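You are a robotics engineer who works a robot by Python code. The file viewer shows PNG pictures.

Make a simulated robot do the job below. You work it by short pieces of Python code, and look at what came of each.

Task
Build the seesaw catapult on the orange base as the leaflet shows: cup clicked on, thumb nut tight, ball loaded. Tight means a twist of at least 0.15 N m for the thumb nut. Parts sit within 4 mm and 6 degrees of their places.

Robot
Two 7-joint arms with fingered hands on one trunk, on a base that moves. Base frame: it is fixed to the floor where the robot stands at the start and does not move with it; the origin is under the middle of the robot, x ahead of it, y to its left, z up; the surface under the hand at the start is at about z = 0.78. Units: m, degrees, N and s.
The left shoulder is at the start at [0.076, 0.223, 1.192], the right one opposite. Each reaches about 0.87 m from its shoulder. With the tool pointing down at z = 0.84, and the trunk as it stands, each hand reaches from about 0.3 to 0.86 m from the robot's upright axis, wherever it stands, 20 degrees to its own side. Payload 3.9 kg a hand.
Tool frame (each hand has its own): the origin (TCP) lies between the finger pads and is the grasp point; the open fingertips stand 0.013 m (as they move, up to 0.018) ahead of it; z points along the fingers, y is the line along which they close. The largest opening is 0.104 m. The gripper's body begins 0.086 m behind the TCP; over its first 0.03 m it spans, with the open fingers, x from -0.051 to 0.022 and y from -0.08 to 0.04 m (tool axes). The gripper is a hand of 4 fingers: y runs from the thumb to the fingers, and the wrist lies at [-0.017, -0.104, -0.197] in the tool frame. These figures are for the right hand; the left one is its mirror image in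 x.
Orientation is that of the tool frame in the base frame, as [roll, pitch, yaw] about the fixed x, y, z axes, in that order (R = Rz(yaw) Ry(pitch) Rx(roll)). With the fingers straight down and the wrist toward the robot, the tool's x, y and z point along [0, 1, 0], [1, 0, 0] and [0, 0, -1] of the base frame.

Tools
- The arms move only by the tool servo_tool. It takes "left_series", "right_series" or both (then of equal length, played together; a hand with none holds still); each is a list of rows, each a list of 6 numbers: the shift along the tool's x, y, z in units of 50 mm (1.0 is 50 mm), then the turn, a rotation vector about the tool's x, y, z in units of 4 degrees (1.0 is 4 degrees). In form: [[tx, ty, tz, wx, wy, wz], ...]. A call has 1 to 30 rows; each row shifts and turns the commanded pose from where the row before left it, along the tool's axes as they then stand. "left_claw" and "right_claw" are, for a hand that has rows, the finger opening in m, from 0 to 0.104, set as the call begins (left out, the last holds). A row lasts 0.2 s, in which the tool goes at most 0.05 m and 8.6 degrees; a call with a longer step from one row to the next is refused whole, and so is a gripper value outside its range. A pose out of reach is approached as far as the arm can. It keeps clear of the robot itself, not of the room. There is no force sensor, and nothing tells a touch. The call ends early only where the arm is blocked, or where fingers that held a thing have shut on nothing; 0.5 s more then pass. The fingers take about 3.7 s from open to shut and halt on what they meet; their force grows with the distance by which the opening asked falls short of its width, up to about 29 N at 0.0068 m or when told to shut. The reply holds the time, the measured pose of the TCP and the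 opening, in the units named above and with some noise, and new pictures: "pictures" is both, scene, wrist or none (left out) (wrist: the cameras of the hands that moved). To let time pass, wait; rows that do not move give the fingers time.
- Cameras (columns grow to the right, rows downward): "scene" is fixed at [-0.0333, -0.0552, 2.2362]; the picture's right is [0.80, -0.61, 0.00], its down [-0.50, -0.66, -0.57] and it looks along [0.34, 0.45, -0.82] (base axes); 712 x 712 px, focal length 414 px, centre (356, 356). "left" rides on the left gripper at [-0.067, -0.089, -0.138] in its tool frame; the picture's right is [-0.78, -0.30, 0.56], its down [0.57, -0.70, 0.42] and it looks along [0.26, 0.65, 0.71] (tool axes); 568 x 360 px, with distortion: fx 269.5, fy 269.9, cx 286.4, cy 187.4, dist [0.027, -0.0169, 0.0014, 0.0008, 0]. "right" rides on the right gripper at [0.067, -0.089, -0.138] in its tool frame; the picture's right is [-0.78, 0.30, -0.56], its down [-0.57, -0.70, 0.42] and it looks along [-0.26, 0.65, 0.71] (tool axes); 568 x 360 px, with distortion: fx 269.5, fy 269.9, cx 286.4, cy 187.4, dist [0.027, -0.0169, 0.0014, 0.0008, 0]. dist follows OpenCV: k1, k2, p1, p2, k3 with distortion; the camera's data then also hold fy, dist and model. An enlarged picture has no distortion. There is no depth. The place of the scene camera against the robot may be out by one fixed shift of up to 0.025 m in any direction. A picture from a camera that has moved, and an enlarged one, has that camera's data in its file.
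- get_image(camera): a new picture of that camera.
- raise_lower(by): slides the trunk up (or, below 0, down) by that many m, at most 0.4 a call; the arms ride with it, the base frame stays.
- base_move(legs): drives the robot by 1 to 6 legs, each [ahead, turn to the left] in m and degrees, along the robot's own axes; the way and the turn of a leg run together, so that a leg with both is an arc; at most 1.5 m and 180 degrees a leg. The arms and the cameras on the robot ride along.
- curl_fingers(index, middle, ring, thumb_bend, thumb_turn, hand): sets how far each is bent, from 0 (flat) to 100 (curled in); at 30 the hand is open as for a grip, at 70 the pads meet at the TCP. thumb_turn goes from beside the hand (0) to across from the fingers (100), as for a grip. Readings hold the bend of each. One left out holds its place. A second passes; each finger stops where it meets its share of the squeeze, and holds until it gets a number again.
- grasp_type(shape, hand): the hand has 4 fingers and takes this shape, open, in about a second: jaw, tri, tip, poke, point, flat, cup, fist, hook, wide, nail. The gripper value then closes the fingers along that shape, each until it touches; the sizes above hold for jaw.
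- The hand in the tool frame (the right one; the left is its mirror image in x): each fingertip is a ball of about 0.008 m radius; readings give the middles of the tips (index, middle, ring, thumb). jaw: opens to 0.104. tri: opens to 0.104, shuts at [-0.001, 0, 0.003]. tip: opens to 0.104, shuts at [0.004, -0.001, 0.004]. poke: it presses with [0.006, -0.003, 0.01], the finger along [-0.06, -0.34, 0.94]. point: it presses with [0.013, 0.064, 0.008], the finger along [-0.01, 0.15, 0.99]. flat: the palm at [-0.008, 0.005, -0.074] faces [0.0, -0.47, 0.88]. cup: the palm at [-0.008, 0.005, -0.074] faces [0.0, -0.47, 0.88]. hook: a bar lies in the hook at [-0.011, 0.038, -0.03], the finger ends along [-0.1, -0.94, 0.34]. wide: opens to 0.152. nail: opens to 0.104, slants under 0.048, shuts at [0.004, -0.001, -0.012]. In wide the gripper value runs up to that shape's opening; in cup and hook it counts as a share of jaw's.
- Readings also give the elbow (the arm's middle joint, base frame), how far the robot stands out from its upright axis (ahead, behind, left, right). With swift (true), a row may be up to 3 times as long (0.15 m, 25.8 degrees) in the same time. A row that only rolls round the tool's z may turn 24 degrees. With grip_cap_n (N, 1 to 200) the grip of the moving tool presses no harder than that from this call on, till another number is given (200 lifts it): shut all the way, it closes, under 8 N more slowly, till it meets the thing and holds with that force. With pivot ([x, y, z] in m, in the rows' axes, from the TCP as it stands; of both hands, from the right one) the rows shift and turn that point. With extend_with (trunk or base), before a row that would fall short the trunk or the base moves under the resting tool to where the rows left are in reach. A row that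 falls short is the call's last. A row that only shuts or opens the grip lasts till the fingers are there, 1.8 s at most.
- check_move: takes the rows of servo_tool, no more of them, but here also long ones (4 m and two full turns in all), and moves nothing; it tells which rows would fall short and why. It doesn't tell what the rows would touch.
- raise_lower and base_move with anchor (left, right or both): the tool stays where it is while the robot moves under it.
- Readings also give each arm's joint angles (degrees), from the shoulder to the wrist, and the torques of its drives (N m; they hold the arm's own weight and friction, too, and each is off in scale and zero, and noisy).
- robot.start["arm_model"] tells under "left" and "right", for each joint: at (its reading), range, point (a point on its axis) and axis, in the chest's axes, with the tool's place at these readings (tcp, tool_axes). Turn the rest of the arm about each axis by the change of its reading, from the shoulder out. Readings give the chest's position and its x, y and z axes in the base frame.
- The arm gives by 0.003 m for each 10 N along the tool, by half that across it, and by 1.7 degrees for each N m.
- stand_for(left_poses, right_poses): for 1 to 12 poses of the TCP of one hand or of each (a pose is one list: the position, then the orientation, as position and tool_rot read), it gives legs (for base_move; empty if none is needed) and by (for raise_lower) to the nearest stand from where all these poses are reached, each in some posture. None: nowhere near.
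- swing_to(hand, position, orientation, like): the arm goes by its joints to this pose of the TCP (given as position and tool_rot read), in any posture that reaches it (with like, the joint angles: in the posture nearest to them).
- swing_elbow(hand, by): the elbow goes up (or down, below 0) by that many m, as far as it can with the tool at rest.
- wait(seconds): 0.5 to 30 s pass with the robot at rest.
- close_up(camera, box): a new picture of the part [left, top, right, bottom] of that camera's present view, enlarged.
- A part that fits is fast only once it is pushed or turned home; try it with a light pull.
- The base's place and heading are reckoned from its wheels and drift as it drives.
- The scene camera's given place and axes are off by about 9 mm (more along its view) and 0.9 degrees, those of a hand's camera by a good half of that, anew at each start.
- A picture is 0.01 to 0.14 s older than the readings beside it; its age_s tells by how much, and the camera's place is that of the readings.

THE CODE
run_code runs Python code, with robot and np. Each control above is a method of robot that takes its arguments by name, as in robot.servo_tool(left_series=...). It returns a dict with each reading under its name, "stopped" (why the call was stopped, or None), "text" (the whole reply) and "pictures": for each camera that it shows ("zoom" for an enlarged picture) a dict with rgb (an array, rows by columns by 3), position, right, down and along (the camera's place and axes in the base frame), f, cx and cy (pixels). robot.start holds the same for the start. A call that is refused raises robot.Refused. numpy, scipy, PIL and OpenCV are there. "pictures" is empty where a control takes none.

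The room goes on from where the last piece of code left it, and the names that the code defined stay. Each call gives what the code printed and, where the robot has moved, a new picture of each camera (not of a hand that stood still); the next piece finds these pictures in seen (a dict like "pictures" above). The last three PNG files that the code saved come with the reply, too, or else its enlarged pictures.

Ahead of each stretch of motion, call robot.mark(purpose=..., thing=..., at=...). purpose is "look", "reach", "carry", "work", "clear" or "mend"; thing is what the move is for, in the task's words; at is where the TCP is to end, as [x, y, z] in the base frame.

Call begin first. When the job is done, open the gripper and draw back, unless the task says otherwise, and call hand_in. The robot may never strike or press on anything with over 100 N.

Request:
begin()

```text
The code runs in /workdir/runs/start0.
time: 0.0
left_position: [0.4625, 0.2078, 1.0416]
left_tool_rot: [180.0, 0.0, 90.1]
left_opening: 0.1037
left_shape: jaw
left_bend: [30.0, 30.0, 30.0, 30.0, 98.0]
left_fingertips: [[-0.0116, 0.0589, 0.0031], [0.0106, 0.0601, 0.0036], [0.0354, 0.0595, 0.0], [0.0001, -0.0602, 0.0003]]
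left_joint angles: [17.7, 30.6, -10.6, 143.8, 24.2, -115.2, 37.1]
left_joint torques: [10.86, 3.76, 4.88, 3.73, -1.09, 0.71, 0.06]
left_elbow: [0.1867, 0.3586, 0.9628]
right_position: [0.518, -0.2275, 1.0507]
right_tool_rot: [-180.0, 0.1, 90.0]
right_opening: 0.1037
right_shape: jaw
right_bend: [30.0, 30.0, 30.0, 30.0, 98.0]
right_fingertips: [[0.012, 0.059, 0.0026], [-0.012, 0.0597, 0.0036], [-0.0357, 0.0585, 0.0001], [0.0004, -0.0599, 0.0012]]
right_joint angles: [25.5, 62.5, -15.4, 135.8, 48.9, -93.3, 52.9]
right_joint torques: [11.71, 6.8, 7.4, 2.52, -1.24, 0.51, 0.15]
right_elbow: [0.1941, -0.4664, 1.0813]
trunk travel left (down, up): [-0.644, 0.296]
robot x, y, heading: [0.0032, 0.0027, 0.1]
stands out: [0.595, 0.235, 0.43, 0.543]
chest position: [0.0004, -0.0006, 1.1913]
chest axes: [[1.0, 0.0, -0.0001], [0.0, 1.0, 0.0], [0.0001, 0.0, 1.0]]
at 0 s; pictures: scene, right, left
```

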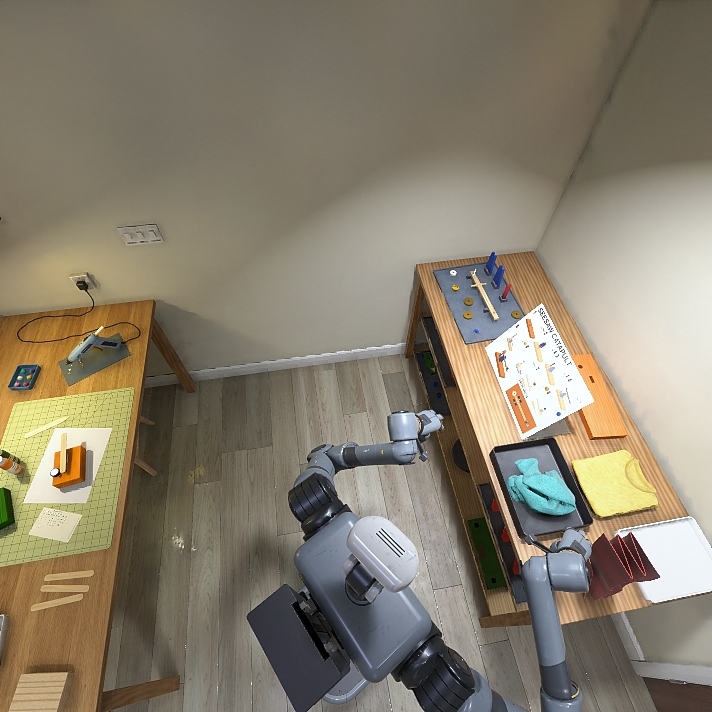

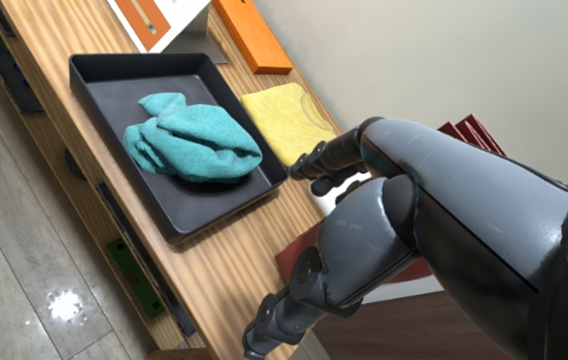

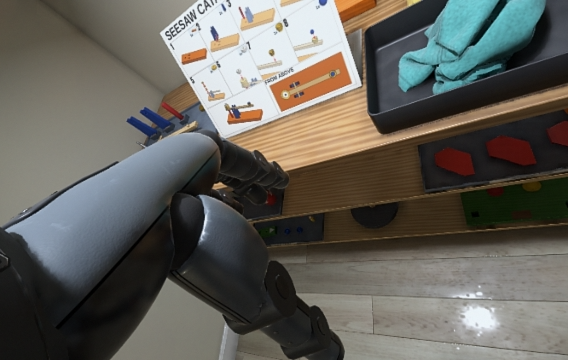

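```python
import pprint
s=robot.start
print(s.keys())
for k,v in s['pictures'].items():
    print(k,{a:b for a,b in v.items() if a!='rgb'})
pprint.pprint(s['arm_model'])
a=robot.close_up(camera='scene',box=[470,295,630,455])
b=robot.close_up(camera='scene',box=[425,240,540,355])
c=robot.close_up(camera='left',box=[150,0,380,146])
print(a['text'])
```

```text
dict_keys(['stopped', 'text', 'time', 'left_position', 'left_tool_rot', 'left_opening', 'left_shape', 'left_bend', 'left_fingertips', 'left_joint angles', 'left_joint torques', 'left_elbow', 'right_position', 'right_tool_rot', 'right_opening', 'right_shape', 'right_bend', 'right_fingertips', 'right_joint angles', 'right_joint torques', 'right_elbow', 'trunk travel left (down, up)', 'robot x, y, heading', 'stands out', 'chest position', 'chest axes', 'pictures', 'arm_model'])
scene {'position': array([-0.0333, -0.0552,  2.2362]), 'right': array([ 0.7951, -0.6065,  0.    ]), 'down': array([-0.4997, -0.655 , -0.5668]), 'along': array([ 0.3438,  0.4506, -0.8239]), 'f': 414.5, 'cx': 356.0, 'cy': 356.0, 'age_s': 0.11}
right {'position': array([ 0.427 , -0.161 ,  1.1884]), 'right': array([ 0.2961, -0.7756,  0.5574]), 'down': array([-0.701 , -0.5728, -0.4248]), 'along': array([ 0.6487, -0.265 , -0.7134]), 'f': 269.5, 'cx': 286.4, 'cy': 187.4, 'fy': 269.9, 'dist': array([ 0.027 , -0.0169,  0.0014,  0.0008,  0.    ]), 'model': 'radial', 'age_s': 0.101}
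left {'position': array([0.3723, 0.1398, 1.1796]), 'right': array([-0.2957, -0.7757, -0.5577]), 'down': array([-0.7023,  0.5723, -0.4235]), 'along': array([ 0.6476,  0.2664, -0.7139]), 'f': 269.5, 'cx': 286.4, 'cy': 187.4, 'fy': 269.9, 'dist': array([ 0.027 , -0.0169,  0.0014,  0.0008,  0.    ]), 'model': 'radial', 'age_s': 0.104}
{'left': {'at': [17.74, 30.57, -10.61, 143.81, 24.16, -115.17, 37.08],
          'axis': [[0.0, -0.9553, -0.2955],
                   [0.9524, -0.09, 0.2913],
                   [-0.2966, -0.495, 0.8167],
                   [-0.1059, -0.8329, -0.5432],
                   [-0.321, 0.5457, -0.7741],
                   [-0.4818, -0.7978, -0.3625],
                   [-0.6015, 0.0002, 0.7989]],
          'point': [[0.0698, 0.1536, 0.0001],
                    [0.0761, 0.2228, 0.001],
                    [0.1018, 0.2657, -0.0698],
                    [0.1901, 0.3585, -0.2294],
                    [0.2532, 0.3018, -0.1546],
                    [0.3572, 0.2244, 0.0471],
                    [0.3903, 0.2244, 0.0032]],
          'range': [[-66.0, 170.0],
                    [-23.0, 147.0],
                    [-147.0, 147.0],
                    [2.0, 144.0],
                    [-164.0, 164.0],
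                    [-115.0, 115.0],
                    [-172.0, 172.0]],
          'slides': [False, False, False, False, False, False, False],
          'tcp': [0.4616, 0.2076, -0.1495],
          'tool_axes': [[0.0002, 1.0, -0.0001],
                        [1.0, -0.0002, -0.0005],
                        [-0.0005, -0.0001, -1.0]]},
 'right': {'at': [25.47, 62.49, -15.4, 135.77, 48.9, -93.28, 52.86],
           'axis': [[0.0, -0.9553, 0.2955],
                    [-0.9027, -0.1271, -0.411],
                    [0.3026, -0.8667, -0.3965],
                    [-0.0552, -0.4312, 0.9006],
                    [0.4469, 0.7959, 0.4085],
                    [0.6365, -0.6037, 0.4799],
                    [0.602, 0.0, -0.7985]],
           'point': [[0.0698, -0.1535, 0.0001],
                     [0.0787, -0.2224, 0.002],
                     [0.1049, -0.2976, -0.0324],
                     [0.1945, -0.4656, -0.1073],
                     [0.2698, -0.3915, -0.0672],
                     [0.4126, -0.2442, 0.057],
                     [0.4457, -0.2442, 0.0131]],
           'range': [[-66.0, 170.0],
                     [-23.0, 147.0],
                     [-147.0, 147.0],
                     [2.0, 144.0],
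                     [-164.0, 164.0],
                     [-115.0, 115.0],
                     [-172.0, 172.0]],
           'slides': [False, False, False, False, False, False, False],
           'tcp': [0.5171, -0.2274, -0.1395],
           'tool_axes': [[0.0, 1.0, 0.0],
                         [1.0, 0.0, 0.0003],
                         [0.0003, 0.0, -1.0]]}}
4.45 times; it has an f, cx and cy of its own
at 0 s; pictures: 002_zoom.png, 003_zoom.png, 004_zoom.png
```

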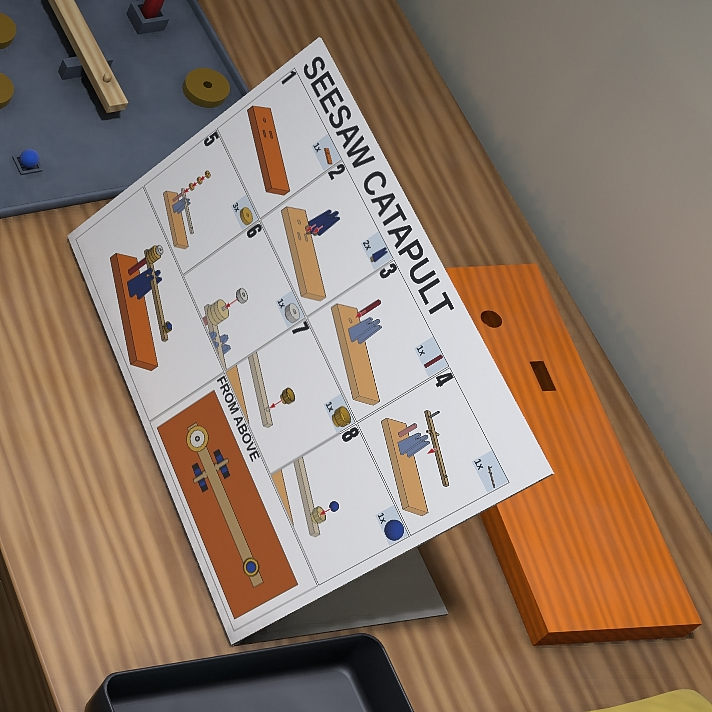

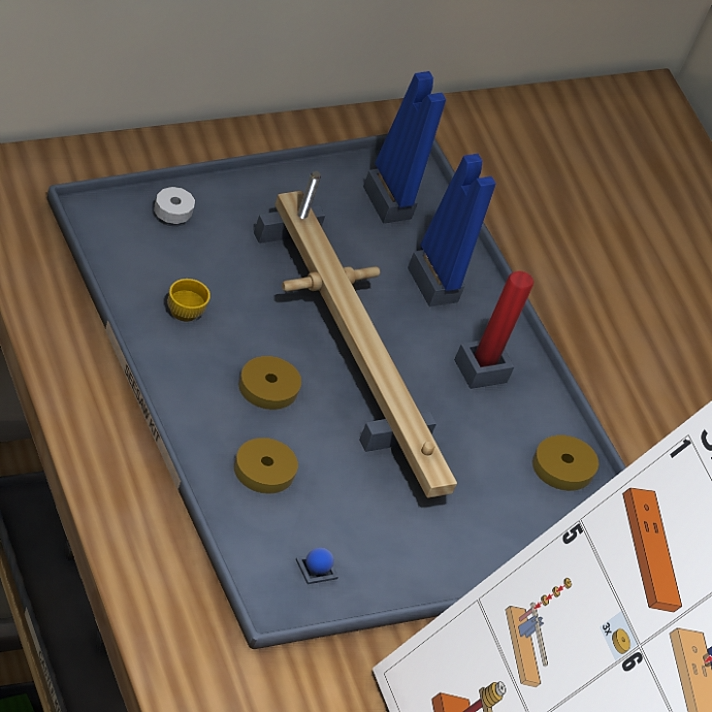

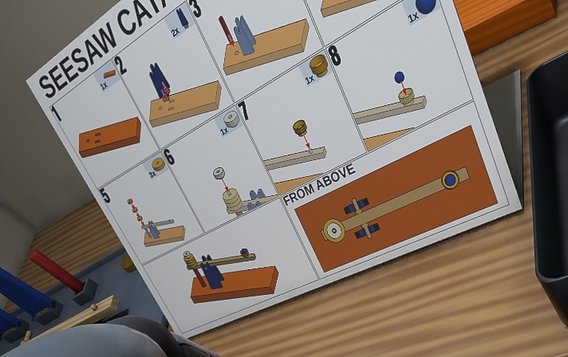

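```python
import cv2
from PIL import Image
from scipy.spatial.transform import Rotation as Rot
def save(name,rgb): Image.fromarray(np.asarray(rgb).astype(np.uint8)).save(name)
def ray(p,u,v):
    if 'dist' in p and p.get('dist') is not None:
        K=np.array([[p['f'],0,p['cx']],[0,p.get('fy',p['f']),p['cy']],[0,0,1]])
        x,y=cv2.undistortPoints(np.array([[[u,v]]],float),K,np.array(p['dist']))[0,0]
    else:
        x=(u-p['cx'])/p['f']; y=(v-p['cy'])/p.get('fy',p['f'])
    d=x*np.array(p['right'])+y*np.array(p['down'])+np.array(p['along'])
    return np.array(p['position']),d/np.linalg.norm(d)
def onz(p,u,v,z):
    o,d=ray(p,u,v); return o+d*(z-o[2])/d[2]
def proj(p,X):
    X=np.atleast_2d(X)-np.array(p['position'])
    c=np.stack([X@p['right'],X@p['down'],X@p['along']],1)
    K=np.array([[p['f'],0,p['cx']],[0,p.get('fy',p['f']),p['cy']],[0,0,1]])
    d=np.array(p['dist']) if p.get('dist') is not None else np.zeros(5)
    return cv2.projectPoints(c,np.zeros(3),np.zeros(3),K,d)[0][:,0]
def tri(obs):
    A=np.zeros((3,3));b=np.zeros(3);rs=[]
    for p,u,v in obs:
        o,d=ray(p,u,v);M=np.eye(3)-np.outer(d,d);A+=M;b+=M@o;rs.append((o,M))
    X=np.linalg.solve(A,b)
    return X,[float(np.linalg.norm(M@(X-o))) for o,M in rs]
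np.set_printoptions(precision=4,suppress=True)
def Z(cam,box): return robot.close_up(camera=cam,box=box)['pictures']['zoom']
A0=a['pictures']['zoom'];B0=b['pictures']['zoom'];C0=c['pictures']['zoom']
print({k:v for k,v in A0.items() if k!='rgb'})
# leaflet corners
print(tri([(A0,320,38),(C0,26,79)]))
print(tri([(A0,233,645),(C0,523,210)]))
print(tri([(A0,68,237),(C0,180,339)]))
zs=[Z('scene',bx) for bx in ([505,300,565,360],[530,345,600,415],[483,320,543,380],[500,370,570,440])]
# rectified leaflet
src=np.float32([[320,38],[554,473],[233,645],[68,237]])
dst=np.float32([[0,0],[1400,0],[1400,1100],[0,1100]])
out=np.zeros((1100,1400,3),np.uint8)
for p in [A0]+zs:
    pts=np.float32([proj(p,ray(A0,*q)[0]+ray(A0,*q)[1])[0] for q in src])
    H=cv2.getPerspectiveTransform(pts,dst)
    w=cv2.warpPerspective(p['rgb'],H,(1400,1100),flags=cv2.INTER_CUBIC)
    m=cv2.warpPerspective(np.ones(p['rgb'].shape[:2],np.uint8),H,(1400,1100),flags=cv2.INTER_NEAREST)
    m=cv2.erode(m,np.ones((7,7),np.uint8))
    out[m>0]=w[m>0]
save('leaf.png',out)
```

```text
{'position': array([-0.0333, -0.0552,  2.2362]), 'right': array([ 0.7951, -0.6065,  0.    ]), 'down': array([-0.4997, -0.655 , -0.5668]), 'along': array([ 0.3438,  0.4506, -0.8239]), 'f': 1844.6, 'cx': -507.3, 'cy': 271.4, 'age_s': 0.11}
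(array([1.1874, 0.3547, 1.0347]), [0.007685473655183945, 0.0076854736551840155])
(array([0.8262, 0.0544, 0.7935]), [0.005762436495143116, 0.005762436495143083])
(array([1.0538, 0.4292, 0.7693]), [0.00960595157920341, 0.009605951579203381])
at 0 s; pictures: leaf.png
```

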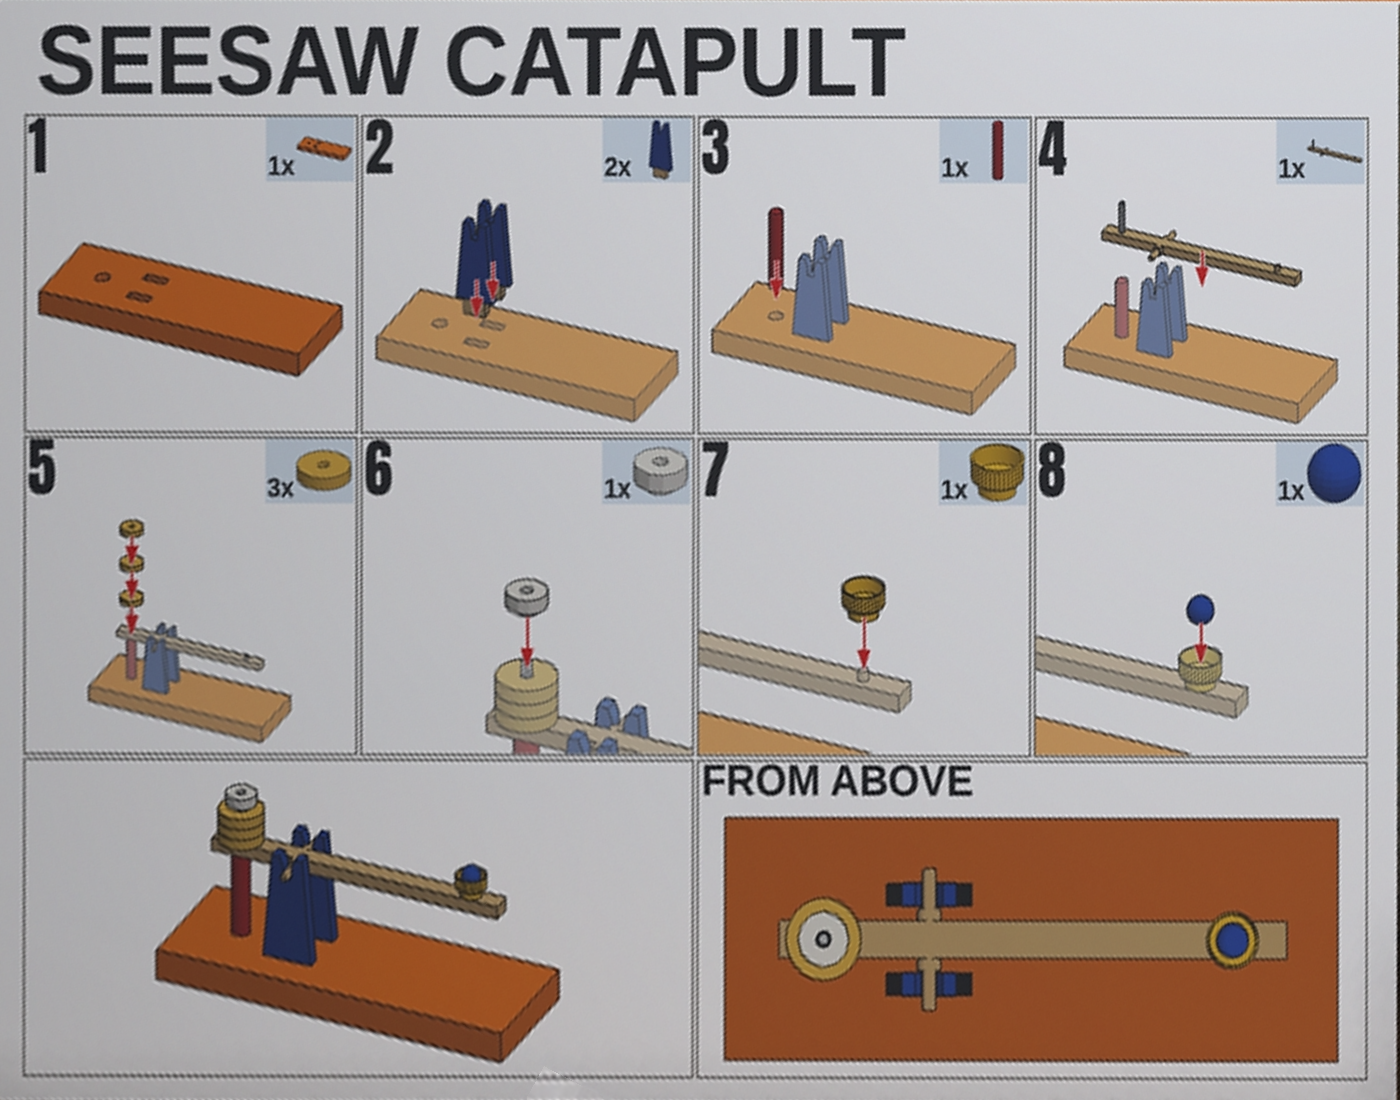

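```python
S0=s['pictures']['scene']
for n,q in dict(tFL=(416,265),tBL=(535,251),tFR=(480,617),tBR=(712,570),).items(): print(n,onz(S0,*q,0.78))
for n,q in dict(baseBL=(538,264),baseBR=(701,624),baseFR=(549,631),hole=(491,319),slot=(543,376)).items(): print(n,onz(A0,*q,0.81))
for n,q in dict(baseFRbot=(535,645),baseBRbot=(690,637),leafFR=(233,645),leafFL=(68,237),leafbackR=(447,614)).items(): print(n,onz(A0,*q,0.78))
for n,q in dict(nut=(175,201),cup=(189,296),w1=(271,378),w2=(267,461),w3=(567,457),ball=(319,560),post=(490,360),up1=(392,195),up2=(436,277),stud=(303,217),peg=(427,452),tFL=(49,187),tFR=(253,646)).items(): print(n,onz(B0,*q,0.795))
R0=s['pictures']['right'];L0=s['pictures']['left']
D0=Z('right',[100,0,320,140])
E0=Z('left',[100,70,240,160])
F0=Z('scene',[380,220,712,552])
```

```text
tFL [1.1505 0.9995 0.78  ]
tBL [1.7085 0.7038 0.78  ]
tFR [ 0.296  -0.2319  0.78  ]
tBR [ 0.9692 -0.5879  0.78  ]
baseBL [1.3491 0.1349 0.81  ]
baseBR [ 1.1433 -0.1652  0.81  ]
baseFR [ 1.0377 -0.0924  0.81  ]
hole [1.2614 0.1242 0.81  ]
slot [1.2465 0.0583 0.81  ]
baseFRbot [ 1.04   -0.0936  0.78  ]
baseBRbot [ 1.1501 -0.1686  0.78  ]
leafFR [0.8381 0.0604 0.78  ]
leafFL [1.0429 0.4348 0.78  ]
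leafbackR [ 1.0047 -0.0314  0.78  ]
nut [1.2482 0.8389 0.795 ]
cup [1.1835 0.7589 0.795 ]
w1 [1.1723 0.6616 0.795 ]
w2 [1.1108 0.6065 0.795 ]
w3 [1.2884 0.4758 0.795 ]
ball [1.0733 0.5195 0.795 ]
post [1.3168 0.5742 0.795 ]
up1 [1.3898 0.7394 0.795 ]
up2 [1.3497 0.6574 0.795 ]
stud [1.3157 0.7651 0.795 ]
peg [1.2104 0.5413 0.795 ]
tFL [1.1798 0.9109 0.795 ]
tFR [0.9809 0.4947 0.795 ]
at 0 s; pictures: 009_zoom.png, 010_zoom.png, 011_zoom.png
```

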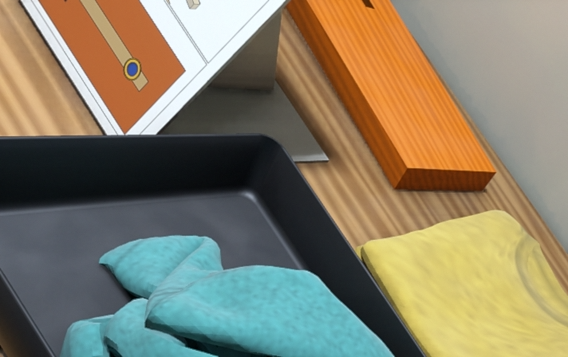

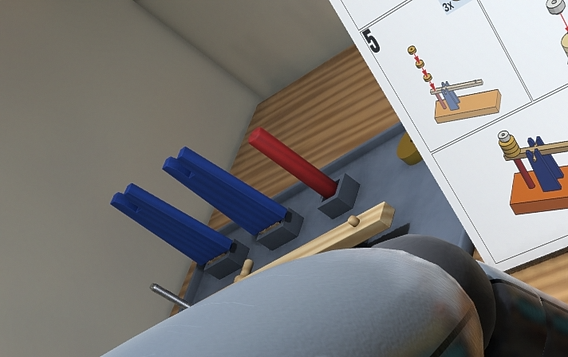

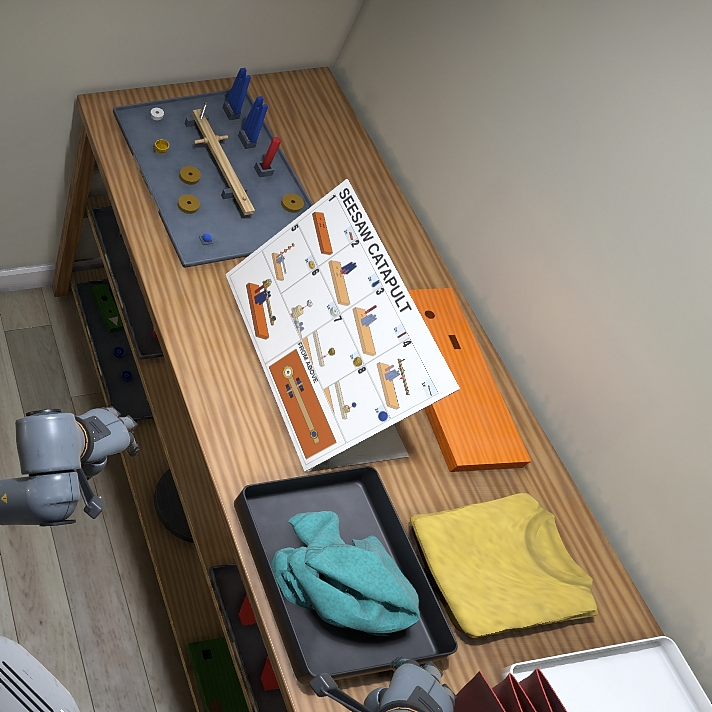

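```python
for n,q in dict(tFL=(78,95),tBL=(332,67),tF1=(150,290),tF2=(215,490),tF3=(290,705),tB2=(660,625)).items(): print(n,onz(F0,*q,0.78))
for n,q in dict(wall1=(150,386),wall2=(405,353),legFL=(408,357),legFR=(481,628)).items(): print(n,onz(S0,*q,0.0))
for n,q in dict(t2a=(155,300),t2b=(101,711)).items(): print(n,onz(S0,*q,0.78))
G0=Z('scene',[230,440,502,712])
H0=Z('scene',[290,380,460,550])
I0=Z('scene',[440,440,712,712])
```

```text
tFL [1.1554 1.0022 0.78  ]
tBL [1.7063 0.7033 0.78  ]
tF1 [0.8958 0.5012 0.78  ]
tF2 [0.6879 0.1328 0.78  ]
tF3 [ 0.525  -0.1716  0.78  ]
tB2 [ 1.0806 -0.4491  0.78  ]
wall1 [-0.2596  1.7665  0.    ]
wall2 [1.1708 0.9913 0.    ]
legFL [1.1653 0.9553 0.    ]
legFR [ 0.4448 -0.3584  0.    ]
t2a [0.0169 1.5683 0.78  ]
t2b [-0.6709  0.237   0.78  ]
at 0 s; pictures: 012_zoom.png, 013_zoom.png, 014_zoom.png
```

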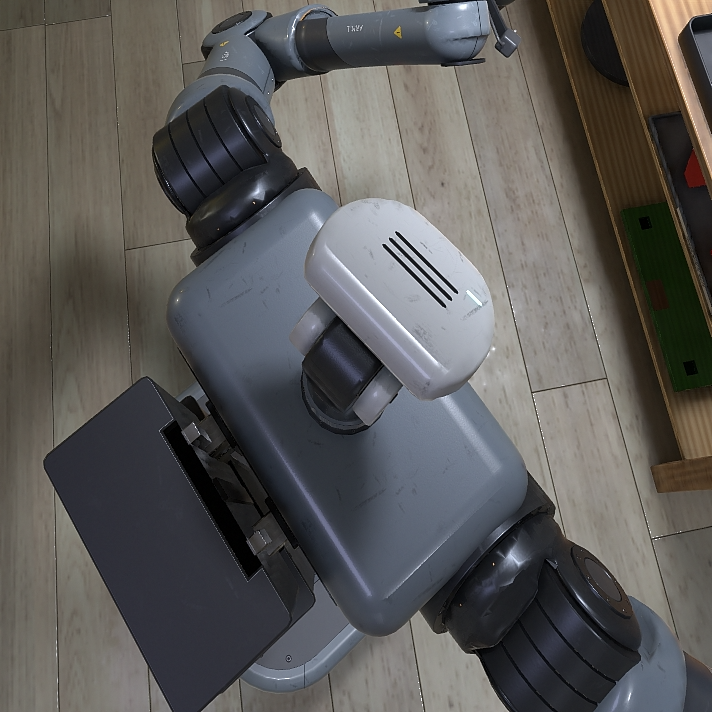

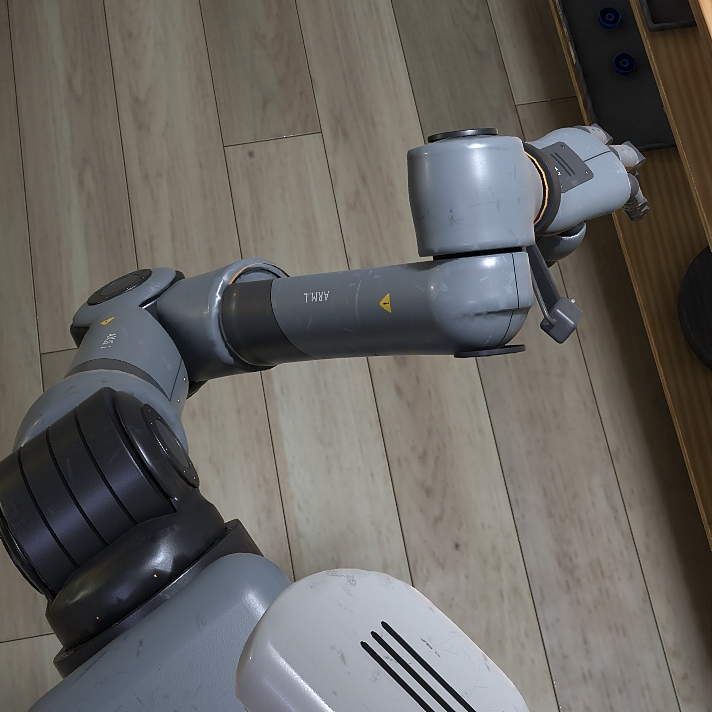

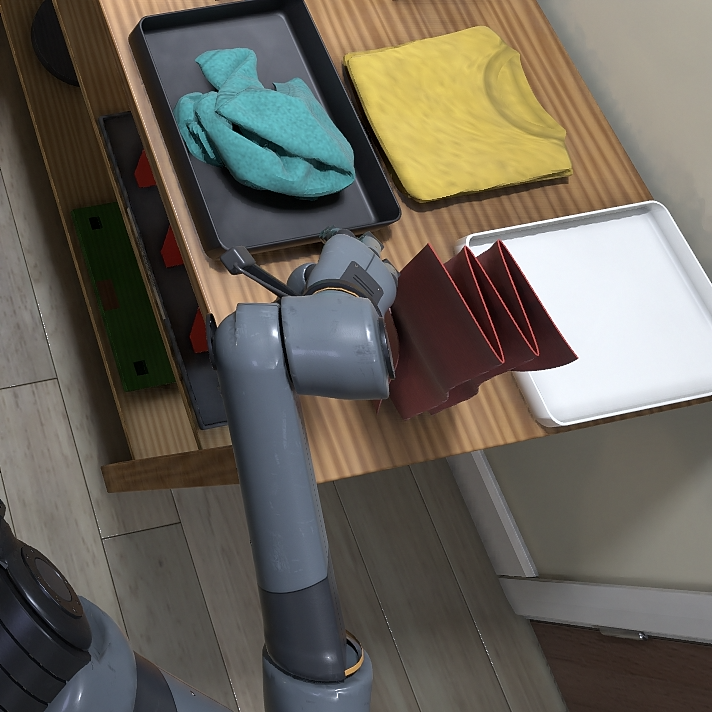

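```python
for z in (0.15,0.3):
  print(z,[onz(G0,*q,z)[:2] for q in [(243,680),(270,691),(300,688),(330,670),(362,638),(185,392),(200,385)]])
  print('front bound',[onz(G0,*q,z)[:2] for q in [(340,203),(400,200),(470,260),(495,320),(470,380),(525,470)]])
print([onz(G0,*q,1.45)[:2] for q in [(45,460),(150,377),(290,612)]])
J0=Z('scene',[285,570,405,712])
print(robot.stand_for(left_poses=[[1.26,0.124,0.90,180,0,50],[1.39,0.74,0.88,180,0,90]])['text'])
print(robot.stand_for(right_poses=[[1.26,0.124,0.90,180,0,50],[1.39,0.74,0.88,180,0,90]])['text'])
print(robot.stand_for(left_poses=[[1.26,0.124,0.95,180,0,50]],right_poses=[[1.12,-0.075,0.93,180,0,60]])['text'])
print([m for m in dir(robot) if not m.startswith('_')])
```

```text
0.15 [array([-0.2497, -0.1263]), array([-0.2251, -0.1609]), array([-0.1878, -0.185 ]), array([-0.1399, -0.1955]), array([-0.0787, -0.195 ]), array([-0.1137,  0.2407]), array([-0.088,  0.234])]
front bound [array([0.2792, 0.3234]), array([0.3704, 0.2606]), array([0.4046, 0.1051]), array([0.3746, 0.0059]), array([ 0.279 , -0.0366]), array([ 0.2646, -0.1872])]
0.3 [array([-0.2341, -0.1212]), array([-0.2113, -0.1533]), array([-0.1767, -0.1757]), array([-0.1323, -0.1854]), array([-0.0754, -0.185 ]), array([-0.1079,  0.2194]), array([-0.084 ,  0.2132])]
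front bound [array([0.2568, 0.2962]), array([0.3414, 0.2379]), array([0.3731, 0.0935]), array([0.3452, 0.0015]), array([ 0.2566, -0.038 ]), array([ 0.2432, -0.1777])]
[array([-0.152 ,  0.0777]), array([-0.0768,  0.0769]), array([-0.0761, -0.0735])]
legs: [[0.0, 41.2], [0.7973, 0.0], [0.0, -101.2]]
by: 0.0
legs: [[0.0, 45.0], [0.9546, 0.0], [0.0, -15.0]]
by: 0.0
legs: [[0.0, 32.0], [0.7075, 0.0], [0.0, -62.0]]
by: 0.0
['Refused', 'start']
at 0 s; pictures: scene, 015_zoom.png
```

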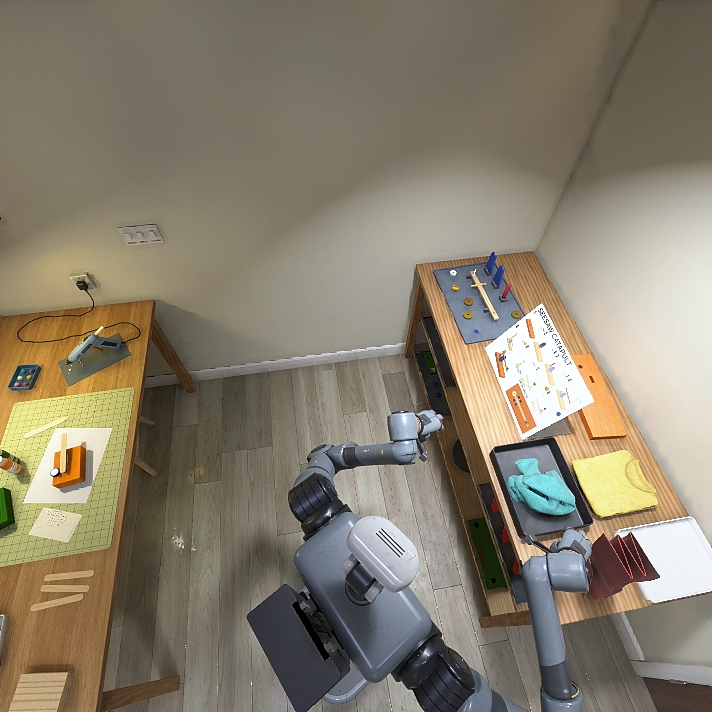

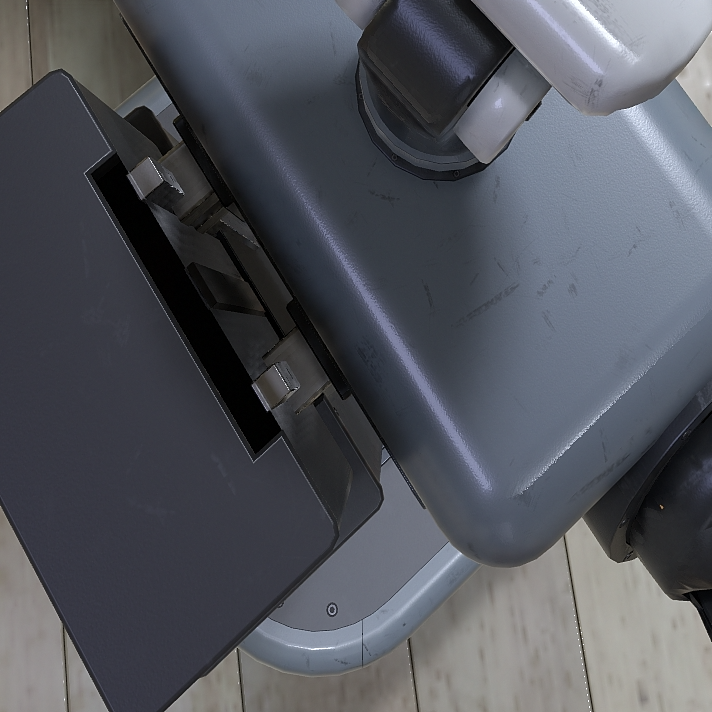

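```python
from scipy.optimize import least_squares
TH=np.radians(-28.3)
U=np.array([np.cos(TH),np.sin(TH),0]);V=np.array([-np.sin(TH),np.cos(TH),0]);ZZ=np.array([0,0,1.])
TM=np.stack([U,V,ZZ],1)
def uv(X): return np.asarray(X)@TM
def xy(Q): return np.asarray(Q)@TM.T
def leafpts(x):
    c=np.array([x[0],x[1],0.783]);a=x[2];t=x[3];W=x[4];Hh=x[5]
    n=np.array([np.cos(a),np.sin(a),0]);l=np.array([-np.sin(a),np.cos(a),0]);up=n*np.sin(t)+ZZ*np.cos(t)
    return np.array([c+l*W/2+up*Hh,c-l*W/2+up*Hh,c-l*W/2,c+l*W/2])
r=least_squares(lambda x:(proj(A0,leafpts(x))-src).ravel(),[0.94,0.25,-0.5,0.5,0.42,0.3])
print(r.x,np.degrees(r.x[2:4]),r.fun);print(uv(leafpts(r.x)))
def height(p,bot,top,z0):
    X=onz(p,*bot,z0)
    r=least_squares(lambda h:(proj(p,X+ZZ*h[0])[0]-top),[0.05]);return uv(X),r.x,r.fun
K1=Z('scene',[475,245,525,305]);K2=Z('scene',[440,262,490,312]);K3=Z('scene',[458,295,508,345])
```

```text
[ 0.9385  0.247  -0.5016  0.5374  0.4264  0.3034] [-28.7414  30.7892] [-0.0748  0.2321  0.0487 -0.2781 -0.0972  0.3124  0.1319 -0.2531]
[[0.8661 0.8744 1.0436]
 [0.8628 0.448  1.0436]
 [0.7075 0.4492 0.783 ]
 [0.7108 0.8756 0.783 ]]
at 0 s; pictures: 020_zoom.png, 021_zoom.png, 022_zoom.png
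```

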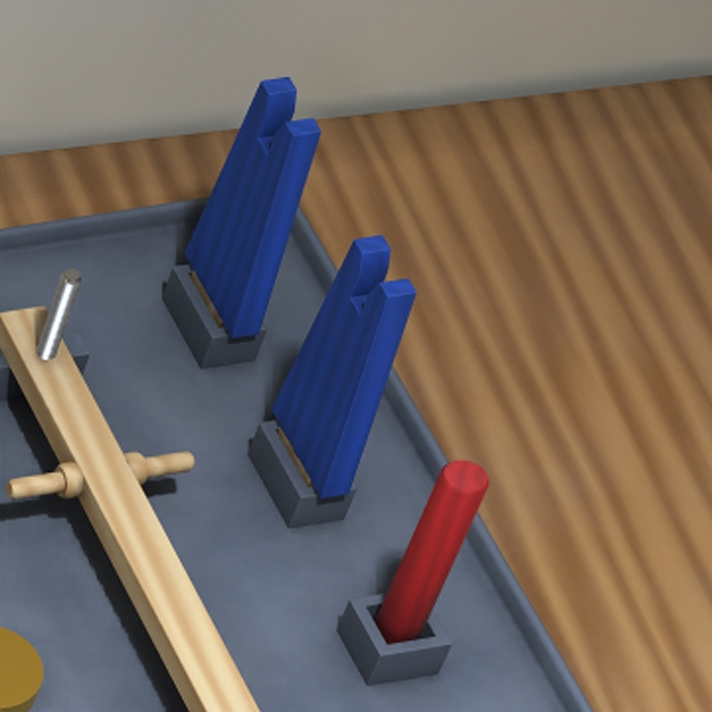

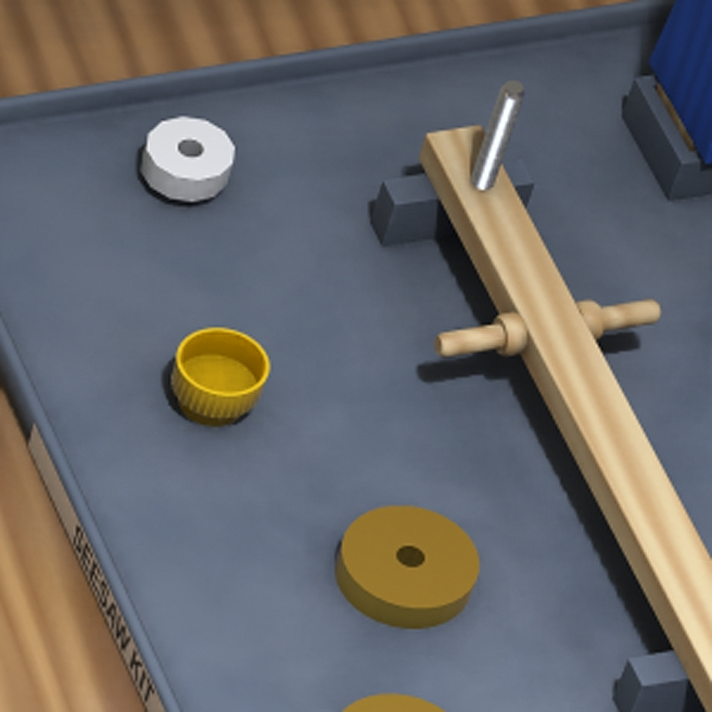

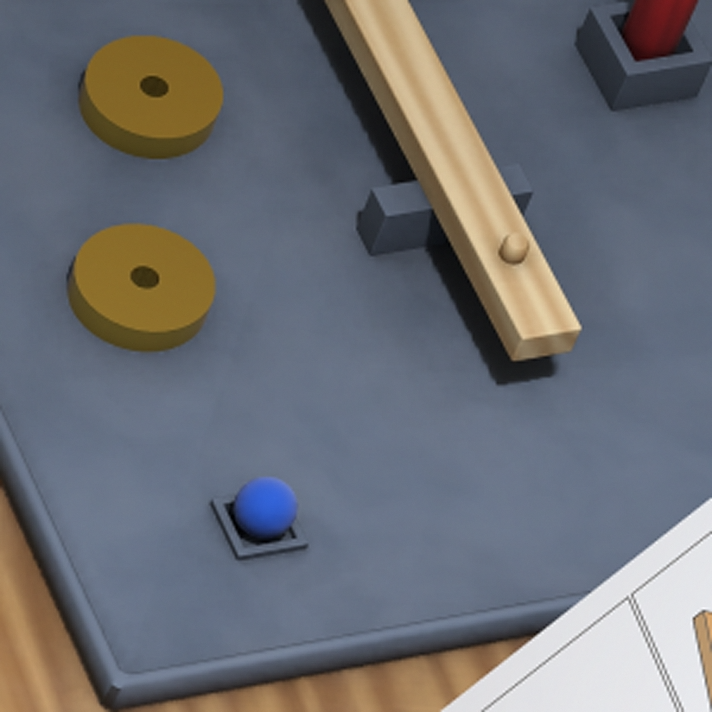

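```python
print('up2',height(K1,(311,455),(386,267),0.805))
print('up1',height(K1,(222,296),(290,107),0.805))
print('holder',height(K1,(371,685),(382,650),0.783))
print('post',height(K1,(400,620),(466,478),0.803))
print('stud',height(K2,(483,183),(513,90),0.817))
print('w',height(K2,(405,628),(411,607),0.783))
print('nut',height(K2,(185,202),(189,180),0.783))
print('cup',height(K2,(213,402),(223,358),0.783))
print('support',height(K3,(372,255),(383,219),0.783))
print('beam',height(K3,(513,361),(523,337),0.803))
print('peg',height(K3,(511,253),(517,240),0.817))
# shelves: lines from two views
def plane(p,a,b):
    o,d1=ray(p,*a);_,d2=ray(p,*b);n=np.cross(d1,d2);n/=np.linalg.norm(n);return n,n@o
def line2(pa,pb,v):
    A=np.array([pa[0],pb[0],V]);return uv(np.linalg.solve(A,[pa[1],pb[1],v]))
K4=Z('left',[280,100,568,283]);K5=Z('scene',[430,420,560,550])
AM=s['arm_model']
def fk(hand,q):
    m=AM[hand];R=np.eye(3);t=np.zeros(3);pts=[];axs=[]
    for i in range(7):
        a=np.array(m['axis'][i]);a/=np.linalg.norm(a);p=np.array(m['point'][i])
        pts.append(R@p+t);axs.append(R@a)
        Ri=Rot.from_rotvec(a*np.radians(q[i]-m['at'][i])).as_matrix()
        t=R@(p-Ri@p)+t;R=R@Ri
    return R@np.array(m['tcp'])+t,R@np.array(m['tool_axes']).T,np.array(pts),np.array(axs)
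for hand,p in (('left',H0),('right',I0)):
    _,_,P,Ax=fk(hand,AM[hand]['at']);P=P+np.array(s['chest position'])
    im=p['rgb'].copy()
    for X in list(P)+[P[5]+Ax[5]*k for k in (-0.1,-0.05,0.05,0.1)]:
        q=proj(p,X)[0];cv2.circle(im,tuple(int(x) for x in q),4,(255,0,0),-1)
    Rt=Rot.from_euler('xyz',s[hand+'_tool_rot'],degrees=True).as_matrix()
    for X in list(np.array(s[hand+'_fingertips'])@Rt.T+s[hand+'_position'])+[s['pictures'][hand]['position']]:
        q=proj(p,X)[0];cv2.circle(im,tuple(int(x) for x in q),3,(0,255,0),-1)
    if hand=='left': im0=im
save('a.png',np.hstack([im0,im]));save('b.png',K4['rgb']);save('c.png',K5['rgb'])
```

```text
up2 (array([0.8775, 1.218 , 0.805 ]), array([0.1019]), array([-0.805 , -0.3155]))
up1 (array([0.8726, 1.3103, 0.805 ]), array([0.1013]), array([-0.0121, -0.0043]))
holder (array([0.871 , 1.1145, 0.783 ]), array([0.0195]), array([3.7119, 1.5935]))
post (array([0.8822, 1.1289, 0.803 ]), array([0.0797]), array([-3.9061, -1.6779]))
stud (array([0.7839, 1.278 , 0.817 ]), array([0.0424]), array([0.3901, 0.1256]))
w (array([0.7133, 1.1184, 0.783 ]), array([0.0101]), array([1.3511, 0.4535]))
nut (array([0.6985, 1.3174, 0.783 ]), array([0.0103]), array([2.1805, 0.5797]))
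cup (array([0.6807, 1.2252, 0.783 ]), array([0.0207]), array([2.6714, 0.7535]))
support (array([0.7715, 1.0674, 0.783 ]), array([0.0172]), array([3.0336, 1.1843]))
beam (array([0.7901, 1.0032, 0.803 ]), array([0.0117]), array([0.6377, 0.2744]))
peg (array([0.7968, 1.0348, 0.817 ]), array([0.0064]), array([-0.088, -0.037]))
at 0 s; pictures: a.png, b.png, c.png
```

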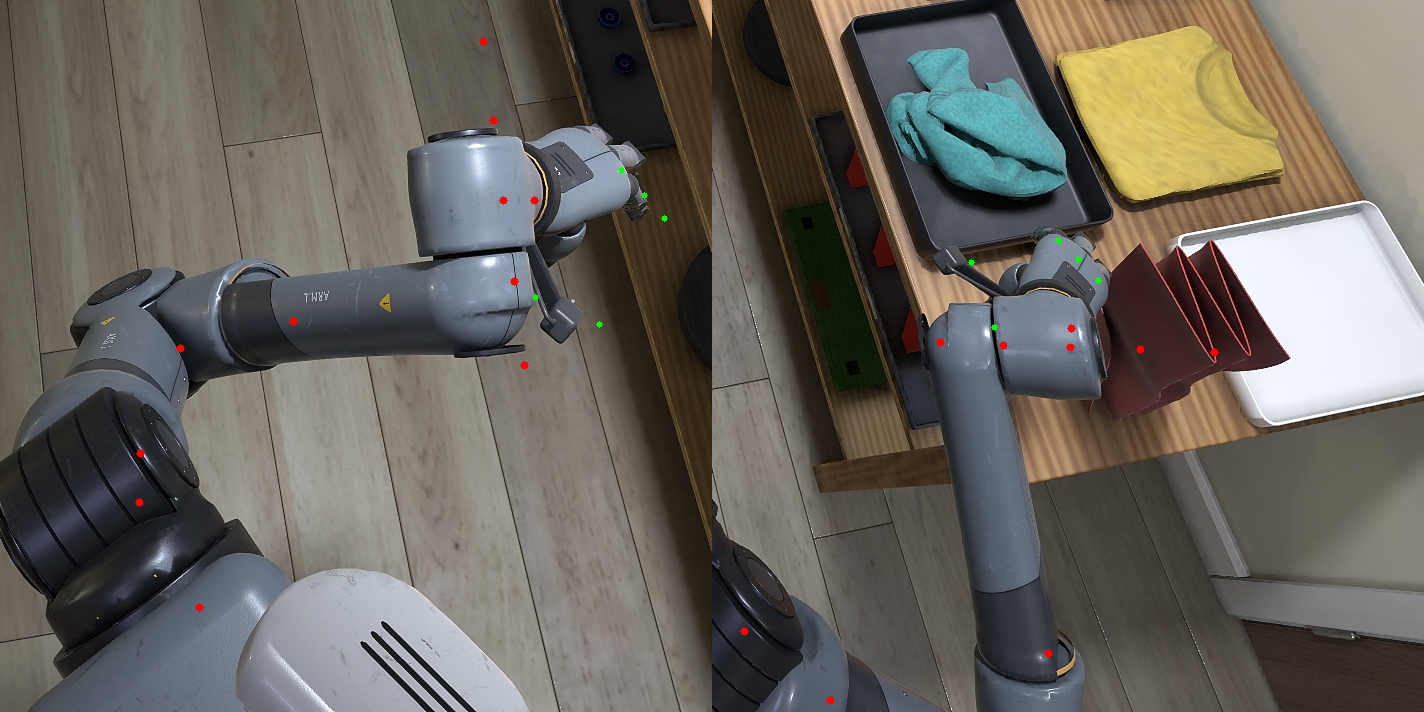

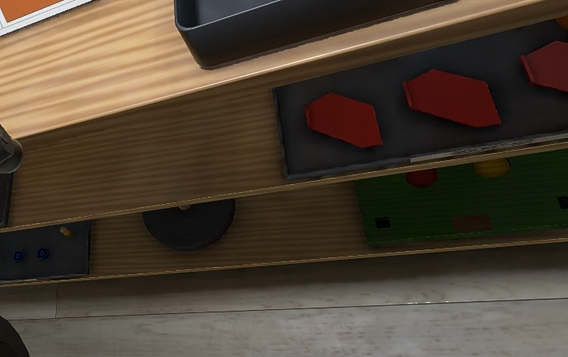

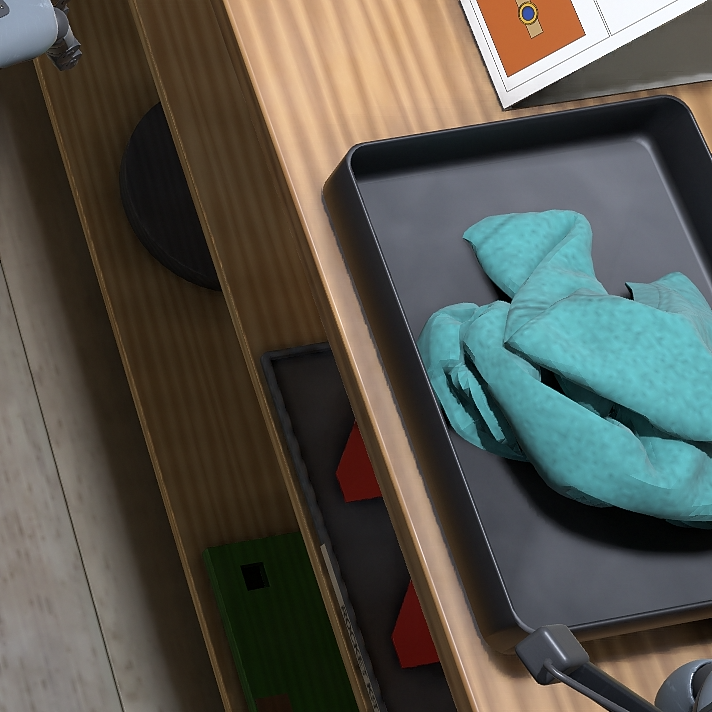

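```python
def corr(p,c):
    q=dict(p);R=np.stack([p['right'],p['down'],p['along']],1)
    u_,_,vt=np.linalg.svd(R);R=u_@vt
    q['position']=np.array(p['position'])+R@c[:3];R2=R@Rot.from_rotvec(c[3:6]).as_matrix()
    q['right'],q['down'],q['along']=R2.T;return q
pts0=[[('s',A0,320,38),('l',C0,26,79)],[('s',A0,233,645),('l',C0,523,210)],[('s',A0,68,237),('l',C0,180,339)],
[('s',A0,251,567),('l',C0,451,180),('r',D0,133,69)],[('s',A0,197,439),('l',C0,334,231)],
[('s',A0,701,624),('r',D0,496,172)],[('s',A0,549,631),('r',D0,406,168)],[('s',A0,535,645),('r',D0,394,189)],[('s',A0,447,614),('r',D0,328,160),('l',C0,520,71)],
[('s',K5,255,576),('l',K4,382,222)],[('s',K1,466,478),('l',E0,256,134)],[('s',K1,71,277),('l',E0,153,287)],[('s',K3,515,243),('l',E0,353,220)],[('s',K5,266,357),('l',K4,287,177)]]
known=[(H0,562,320,np.array(L0['position'])-0.008*np.array(L0['along'])),(I0,237,261,np.array(R0['position'])-0.008*np.array(R0['along']))]
X0=np.array([tri([o[1:] for o in P])[0] for P in pts0])
def res(x):
    C=dict(s=x[:6],l=x[6:12],r=x[12:18]);X=x[18:].reshape(-1,3);r=[]
    for P,Xi in zip(pts0,X):
        for c,p,u_,v_ in P: r+=list((proj(corr(p,C[c]),Xi)[0]-(u_,v_))/1.5)
    for p,u_,v_,Xi in known: r+=list((proj(corr(p,C['s']),Xi)[0]-(u_,v_))/8)
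    r+=list(x[:3]/0.016)+list(x[3:6]/0.01)+list(x[6:9]/0.003)+list(x[9:12]/0.005)+list(x[12:15]/0.003)+list(x[15:18]/0.005)
    r+=[(X[7,2]-0.78)/0.004]
    return np.array(r)
r=least_squares(res,np.r_[np.zeros(18),X0.ravel()])
print(r.x[:18].reshape(3,6),np.abs(r.fun).max());print(uv(r.x[18:].reshape(-1,3)))
CAL=dict(scene=r.x[:6],left=r.x[6:12],right=r.x[12:18])
cs=lambda p:corr(p,CAL['scene']);cl=lambda p:corr(p,CAL['left']);cr=lambda p:corr(p,CAL['right'])
for n,a_,b_ in (('low',((40,70),(230,700)),((0,283),(568,238))),('mid',((135,0),(370,700)),((0,229),(568,143))),('top',((222,0),(455,700)),((20,140),(520,20)))):
    print(n,[line2(plane(cs(K5),*a_),plane(cl(K4),*b_),v) for v in (0.2,0.6)])
print('table',[uv(onz(cs(F0),*q,0.78)) for q in [(78,95),(332,67),(215,490),(660,625)]])
print('base',[uv(onz(cs(A0),*q,0.81)) for q in [(538,264),(701,624),(549,631),(491,319),(543,376)]])
r=least_squares(lambda x:(proj(cs(A0),leafpts(x))-src).ravel(),[0.94,0.25,-0.5,0.5,0.42,0.3]);LEAF=leafpts(r.x)
print(r.x,uv(LEAF))
```

```text
[[ 0.0158  0.0027  0.0117 -0.0072  0.0036 -0.0055]
 [-0.0007 -0.0014 -0.0007  0.0035 -0.0001  0.0014]
 [-0.0003 -0.0011 -0.0012  0.0029 -0.0005  0.    ]] 0.9844048465776324
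[[0.879  0.8617 1.0388]
 [0.7298 0.4413 0.7713]
 [0.726  0.8596 0.7796]
 [0.7497 0.4897 0.8145]
 [0.7489 0.613  0.8155]
 [1.103  0.3881 0.8057]
 [0.979  0.4032 0.8005]
 [0.9771 0.4006 0.7766]
 [0.9196 0.4399 0.773 ]
 [0.6756 0.2893 0.0959]
 [0.9    1.1164 0.8714]
 [0.7997 1.2649 0.8472]
 [0.8152 1.0245 0.8093]
 [0.6348 0.3925 0.4211]]
low [array([0.6365, 0.2   , 0.0452]), array([0.6036, 0.6   , 0.1394])]
mid [array([0.6469, 0.2   , 0.3701]), array([0.6308, 0.6   , 0.3974])]
top [array([0.5674, 0.2   , 0.7542]), array([0.569 , 0.6   , 0.7568])]
table [array([0.5542, 1.4009, 0.78  ]), array([1.1746, 1.4036, 0.78  ]), array([0.5601, 0.4303, 0.78  ]), array([1.1818, 0.1091, 0.78  ])]
base [array([1.1353, 0.7446, 0.81  ]), array([1.0997, 0.3867, 0.81  ]), array([0.9726, 0.4   , 0.81  ]), array([1.064 , 0.6938, 0.81  ]), array([1.0826, 0.6297, 0.81  ])]
[ 0.9445  0.2268 -0.4942  0.5245  0.4202  0.3016] [[0.8752 0.8575 1.0441]
 [0.8751 0.4373 1.0441]
 [0.7241 0.4373 0.783 ]
 [0.7242 0.8575 0.783 ]]
at 0 s; pictures: none, as the robot has not moved
```

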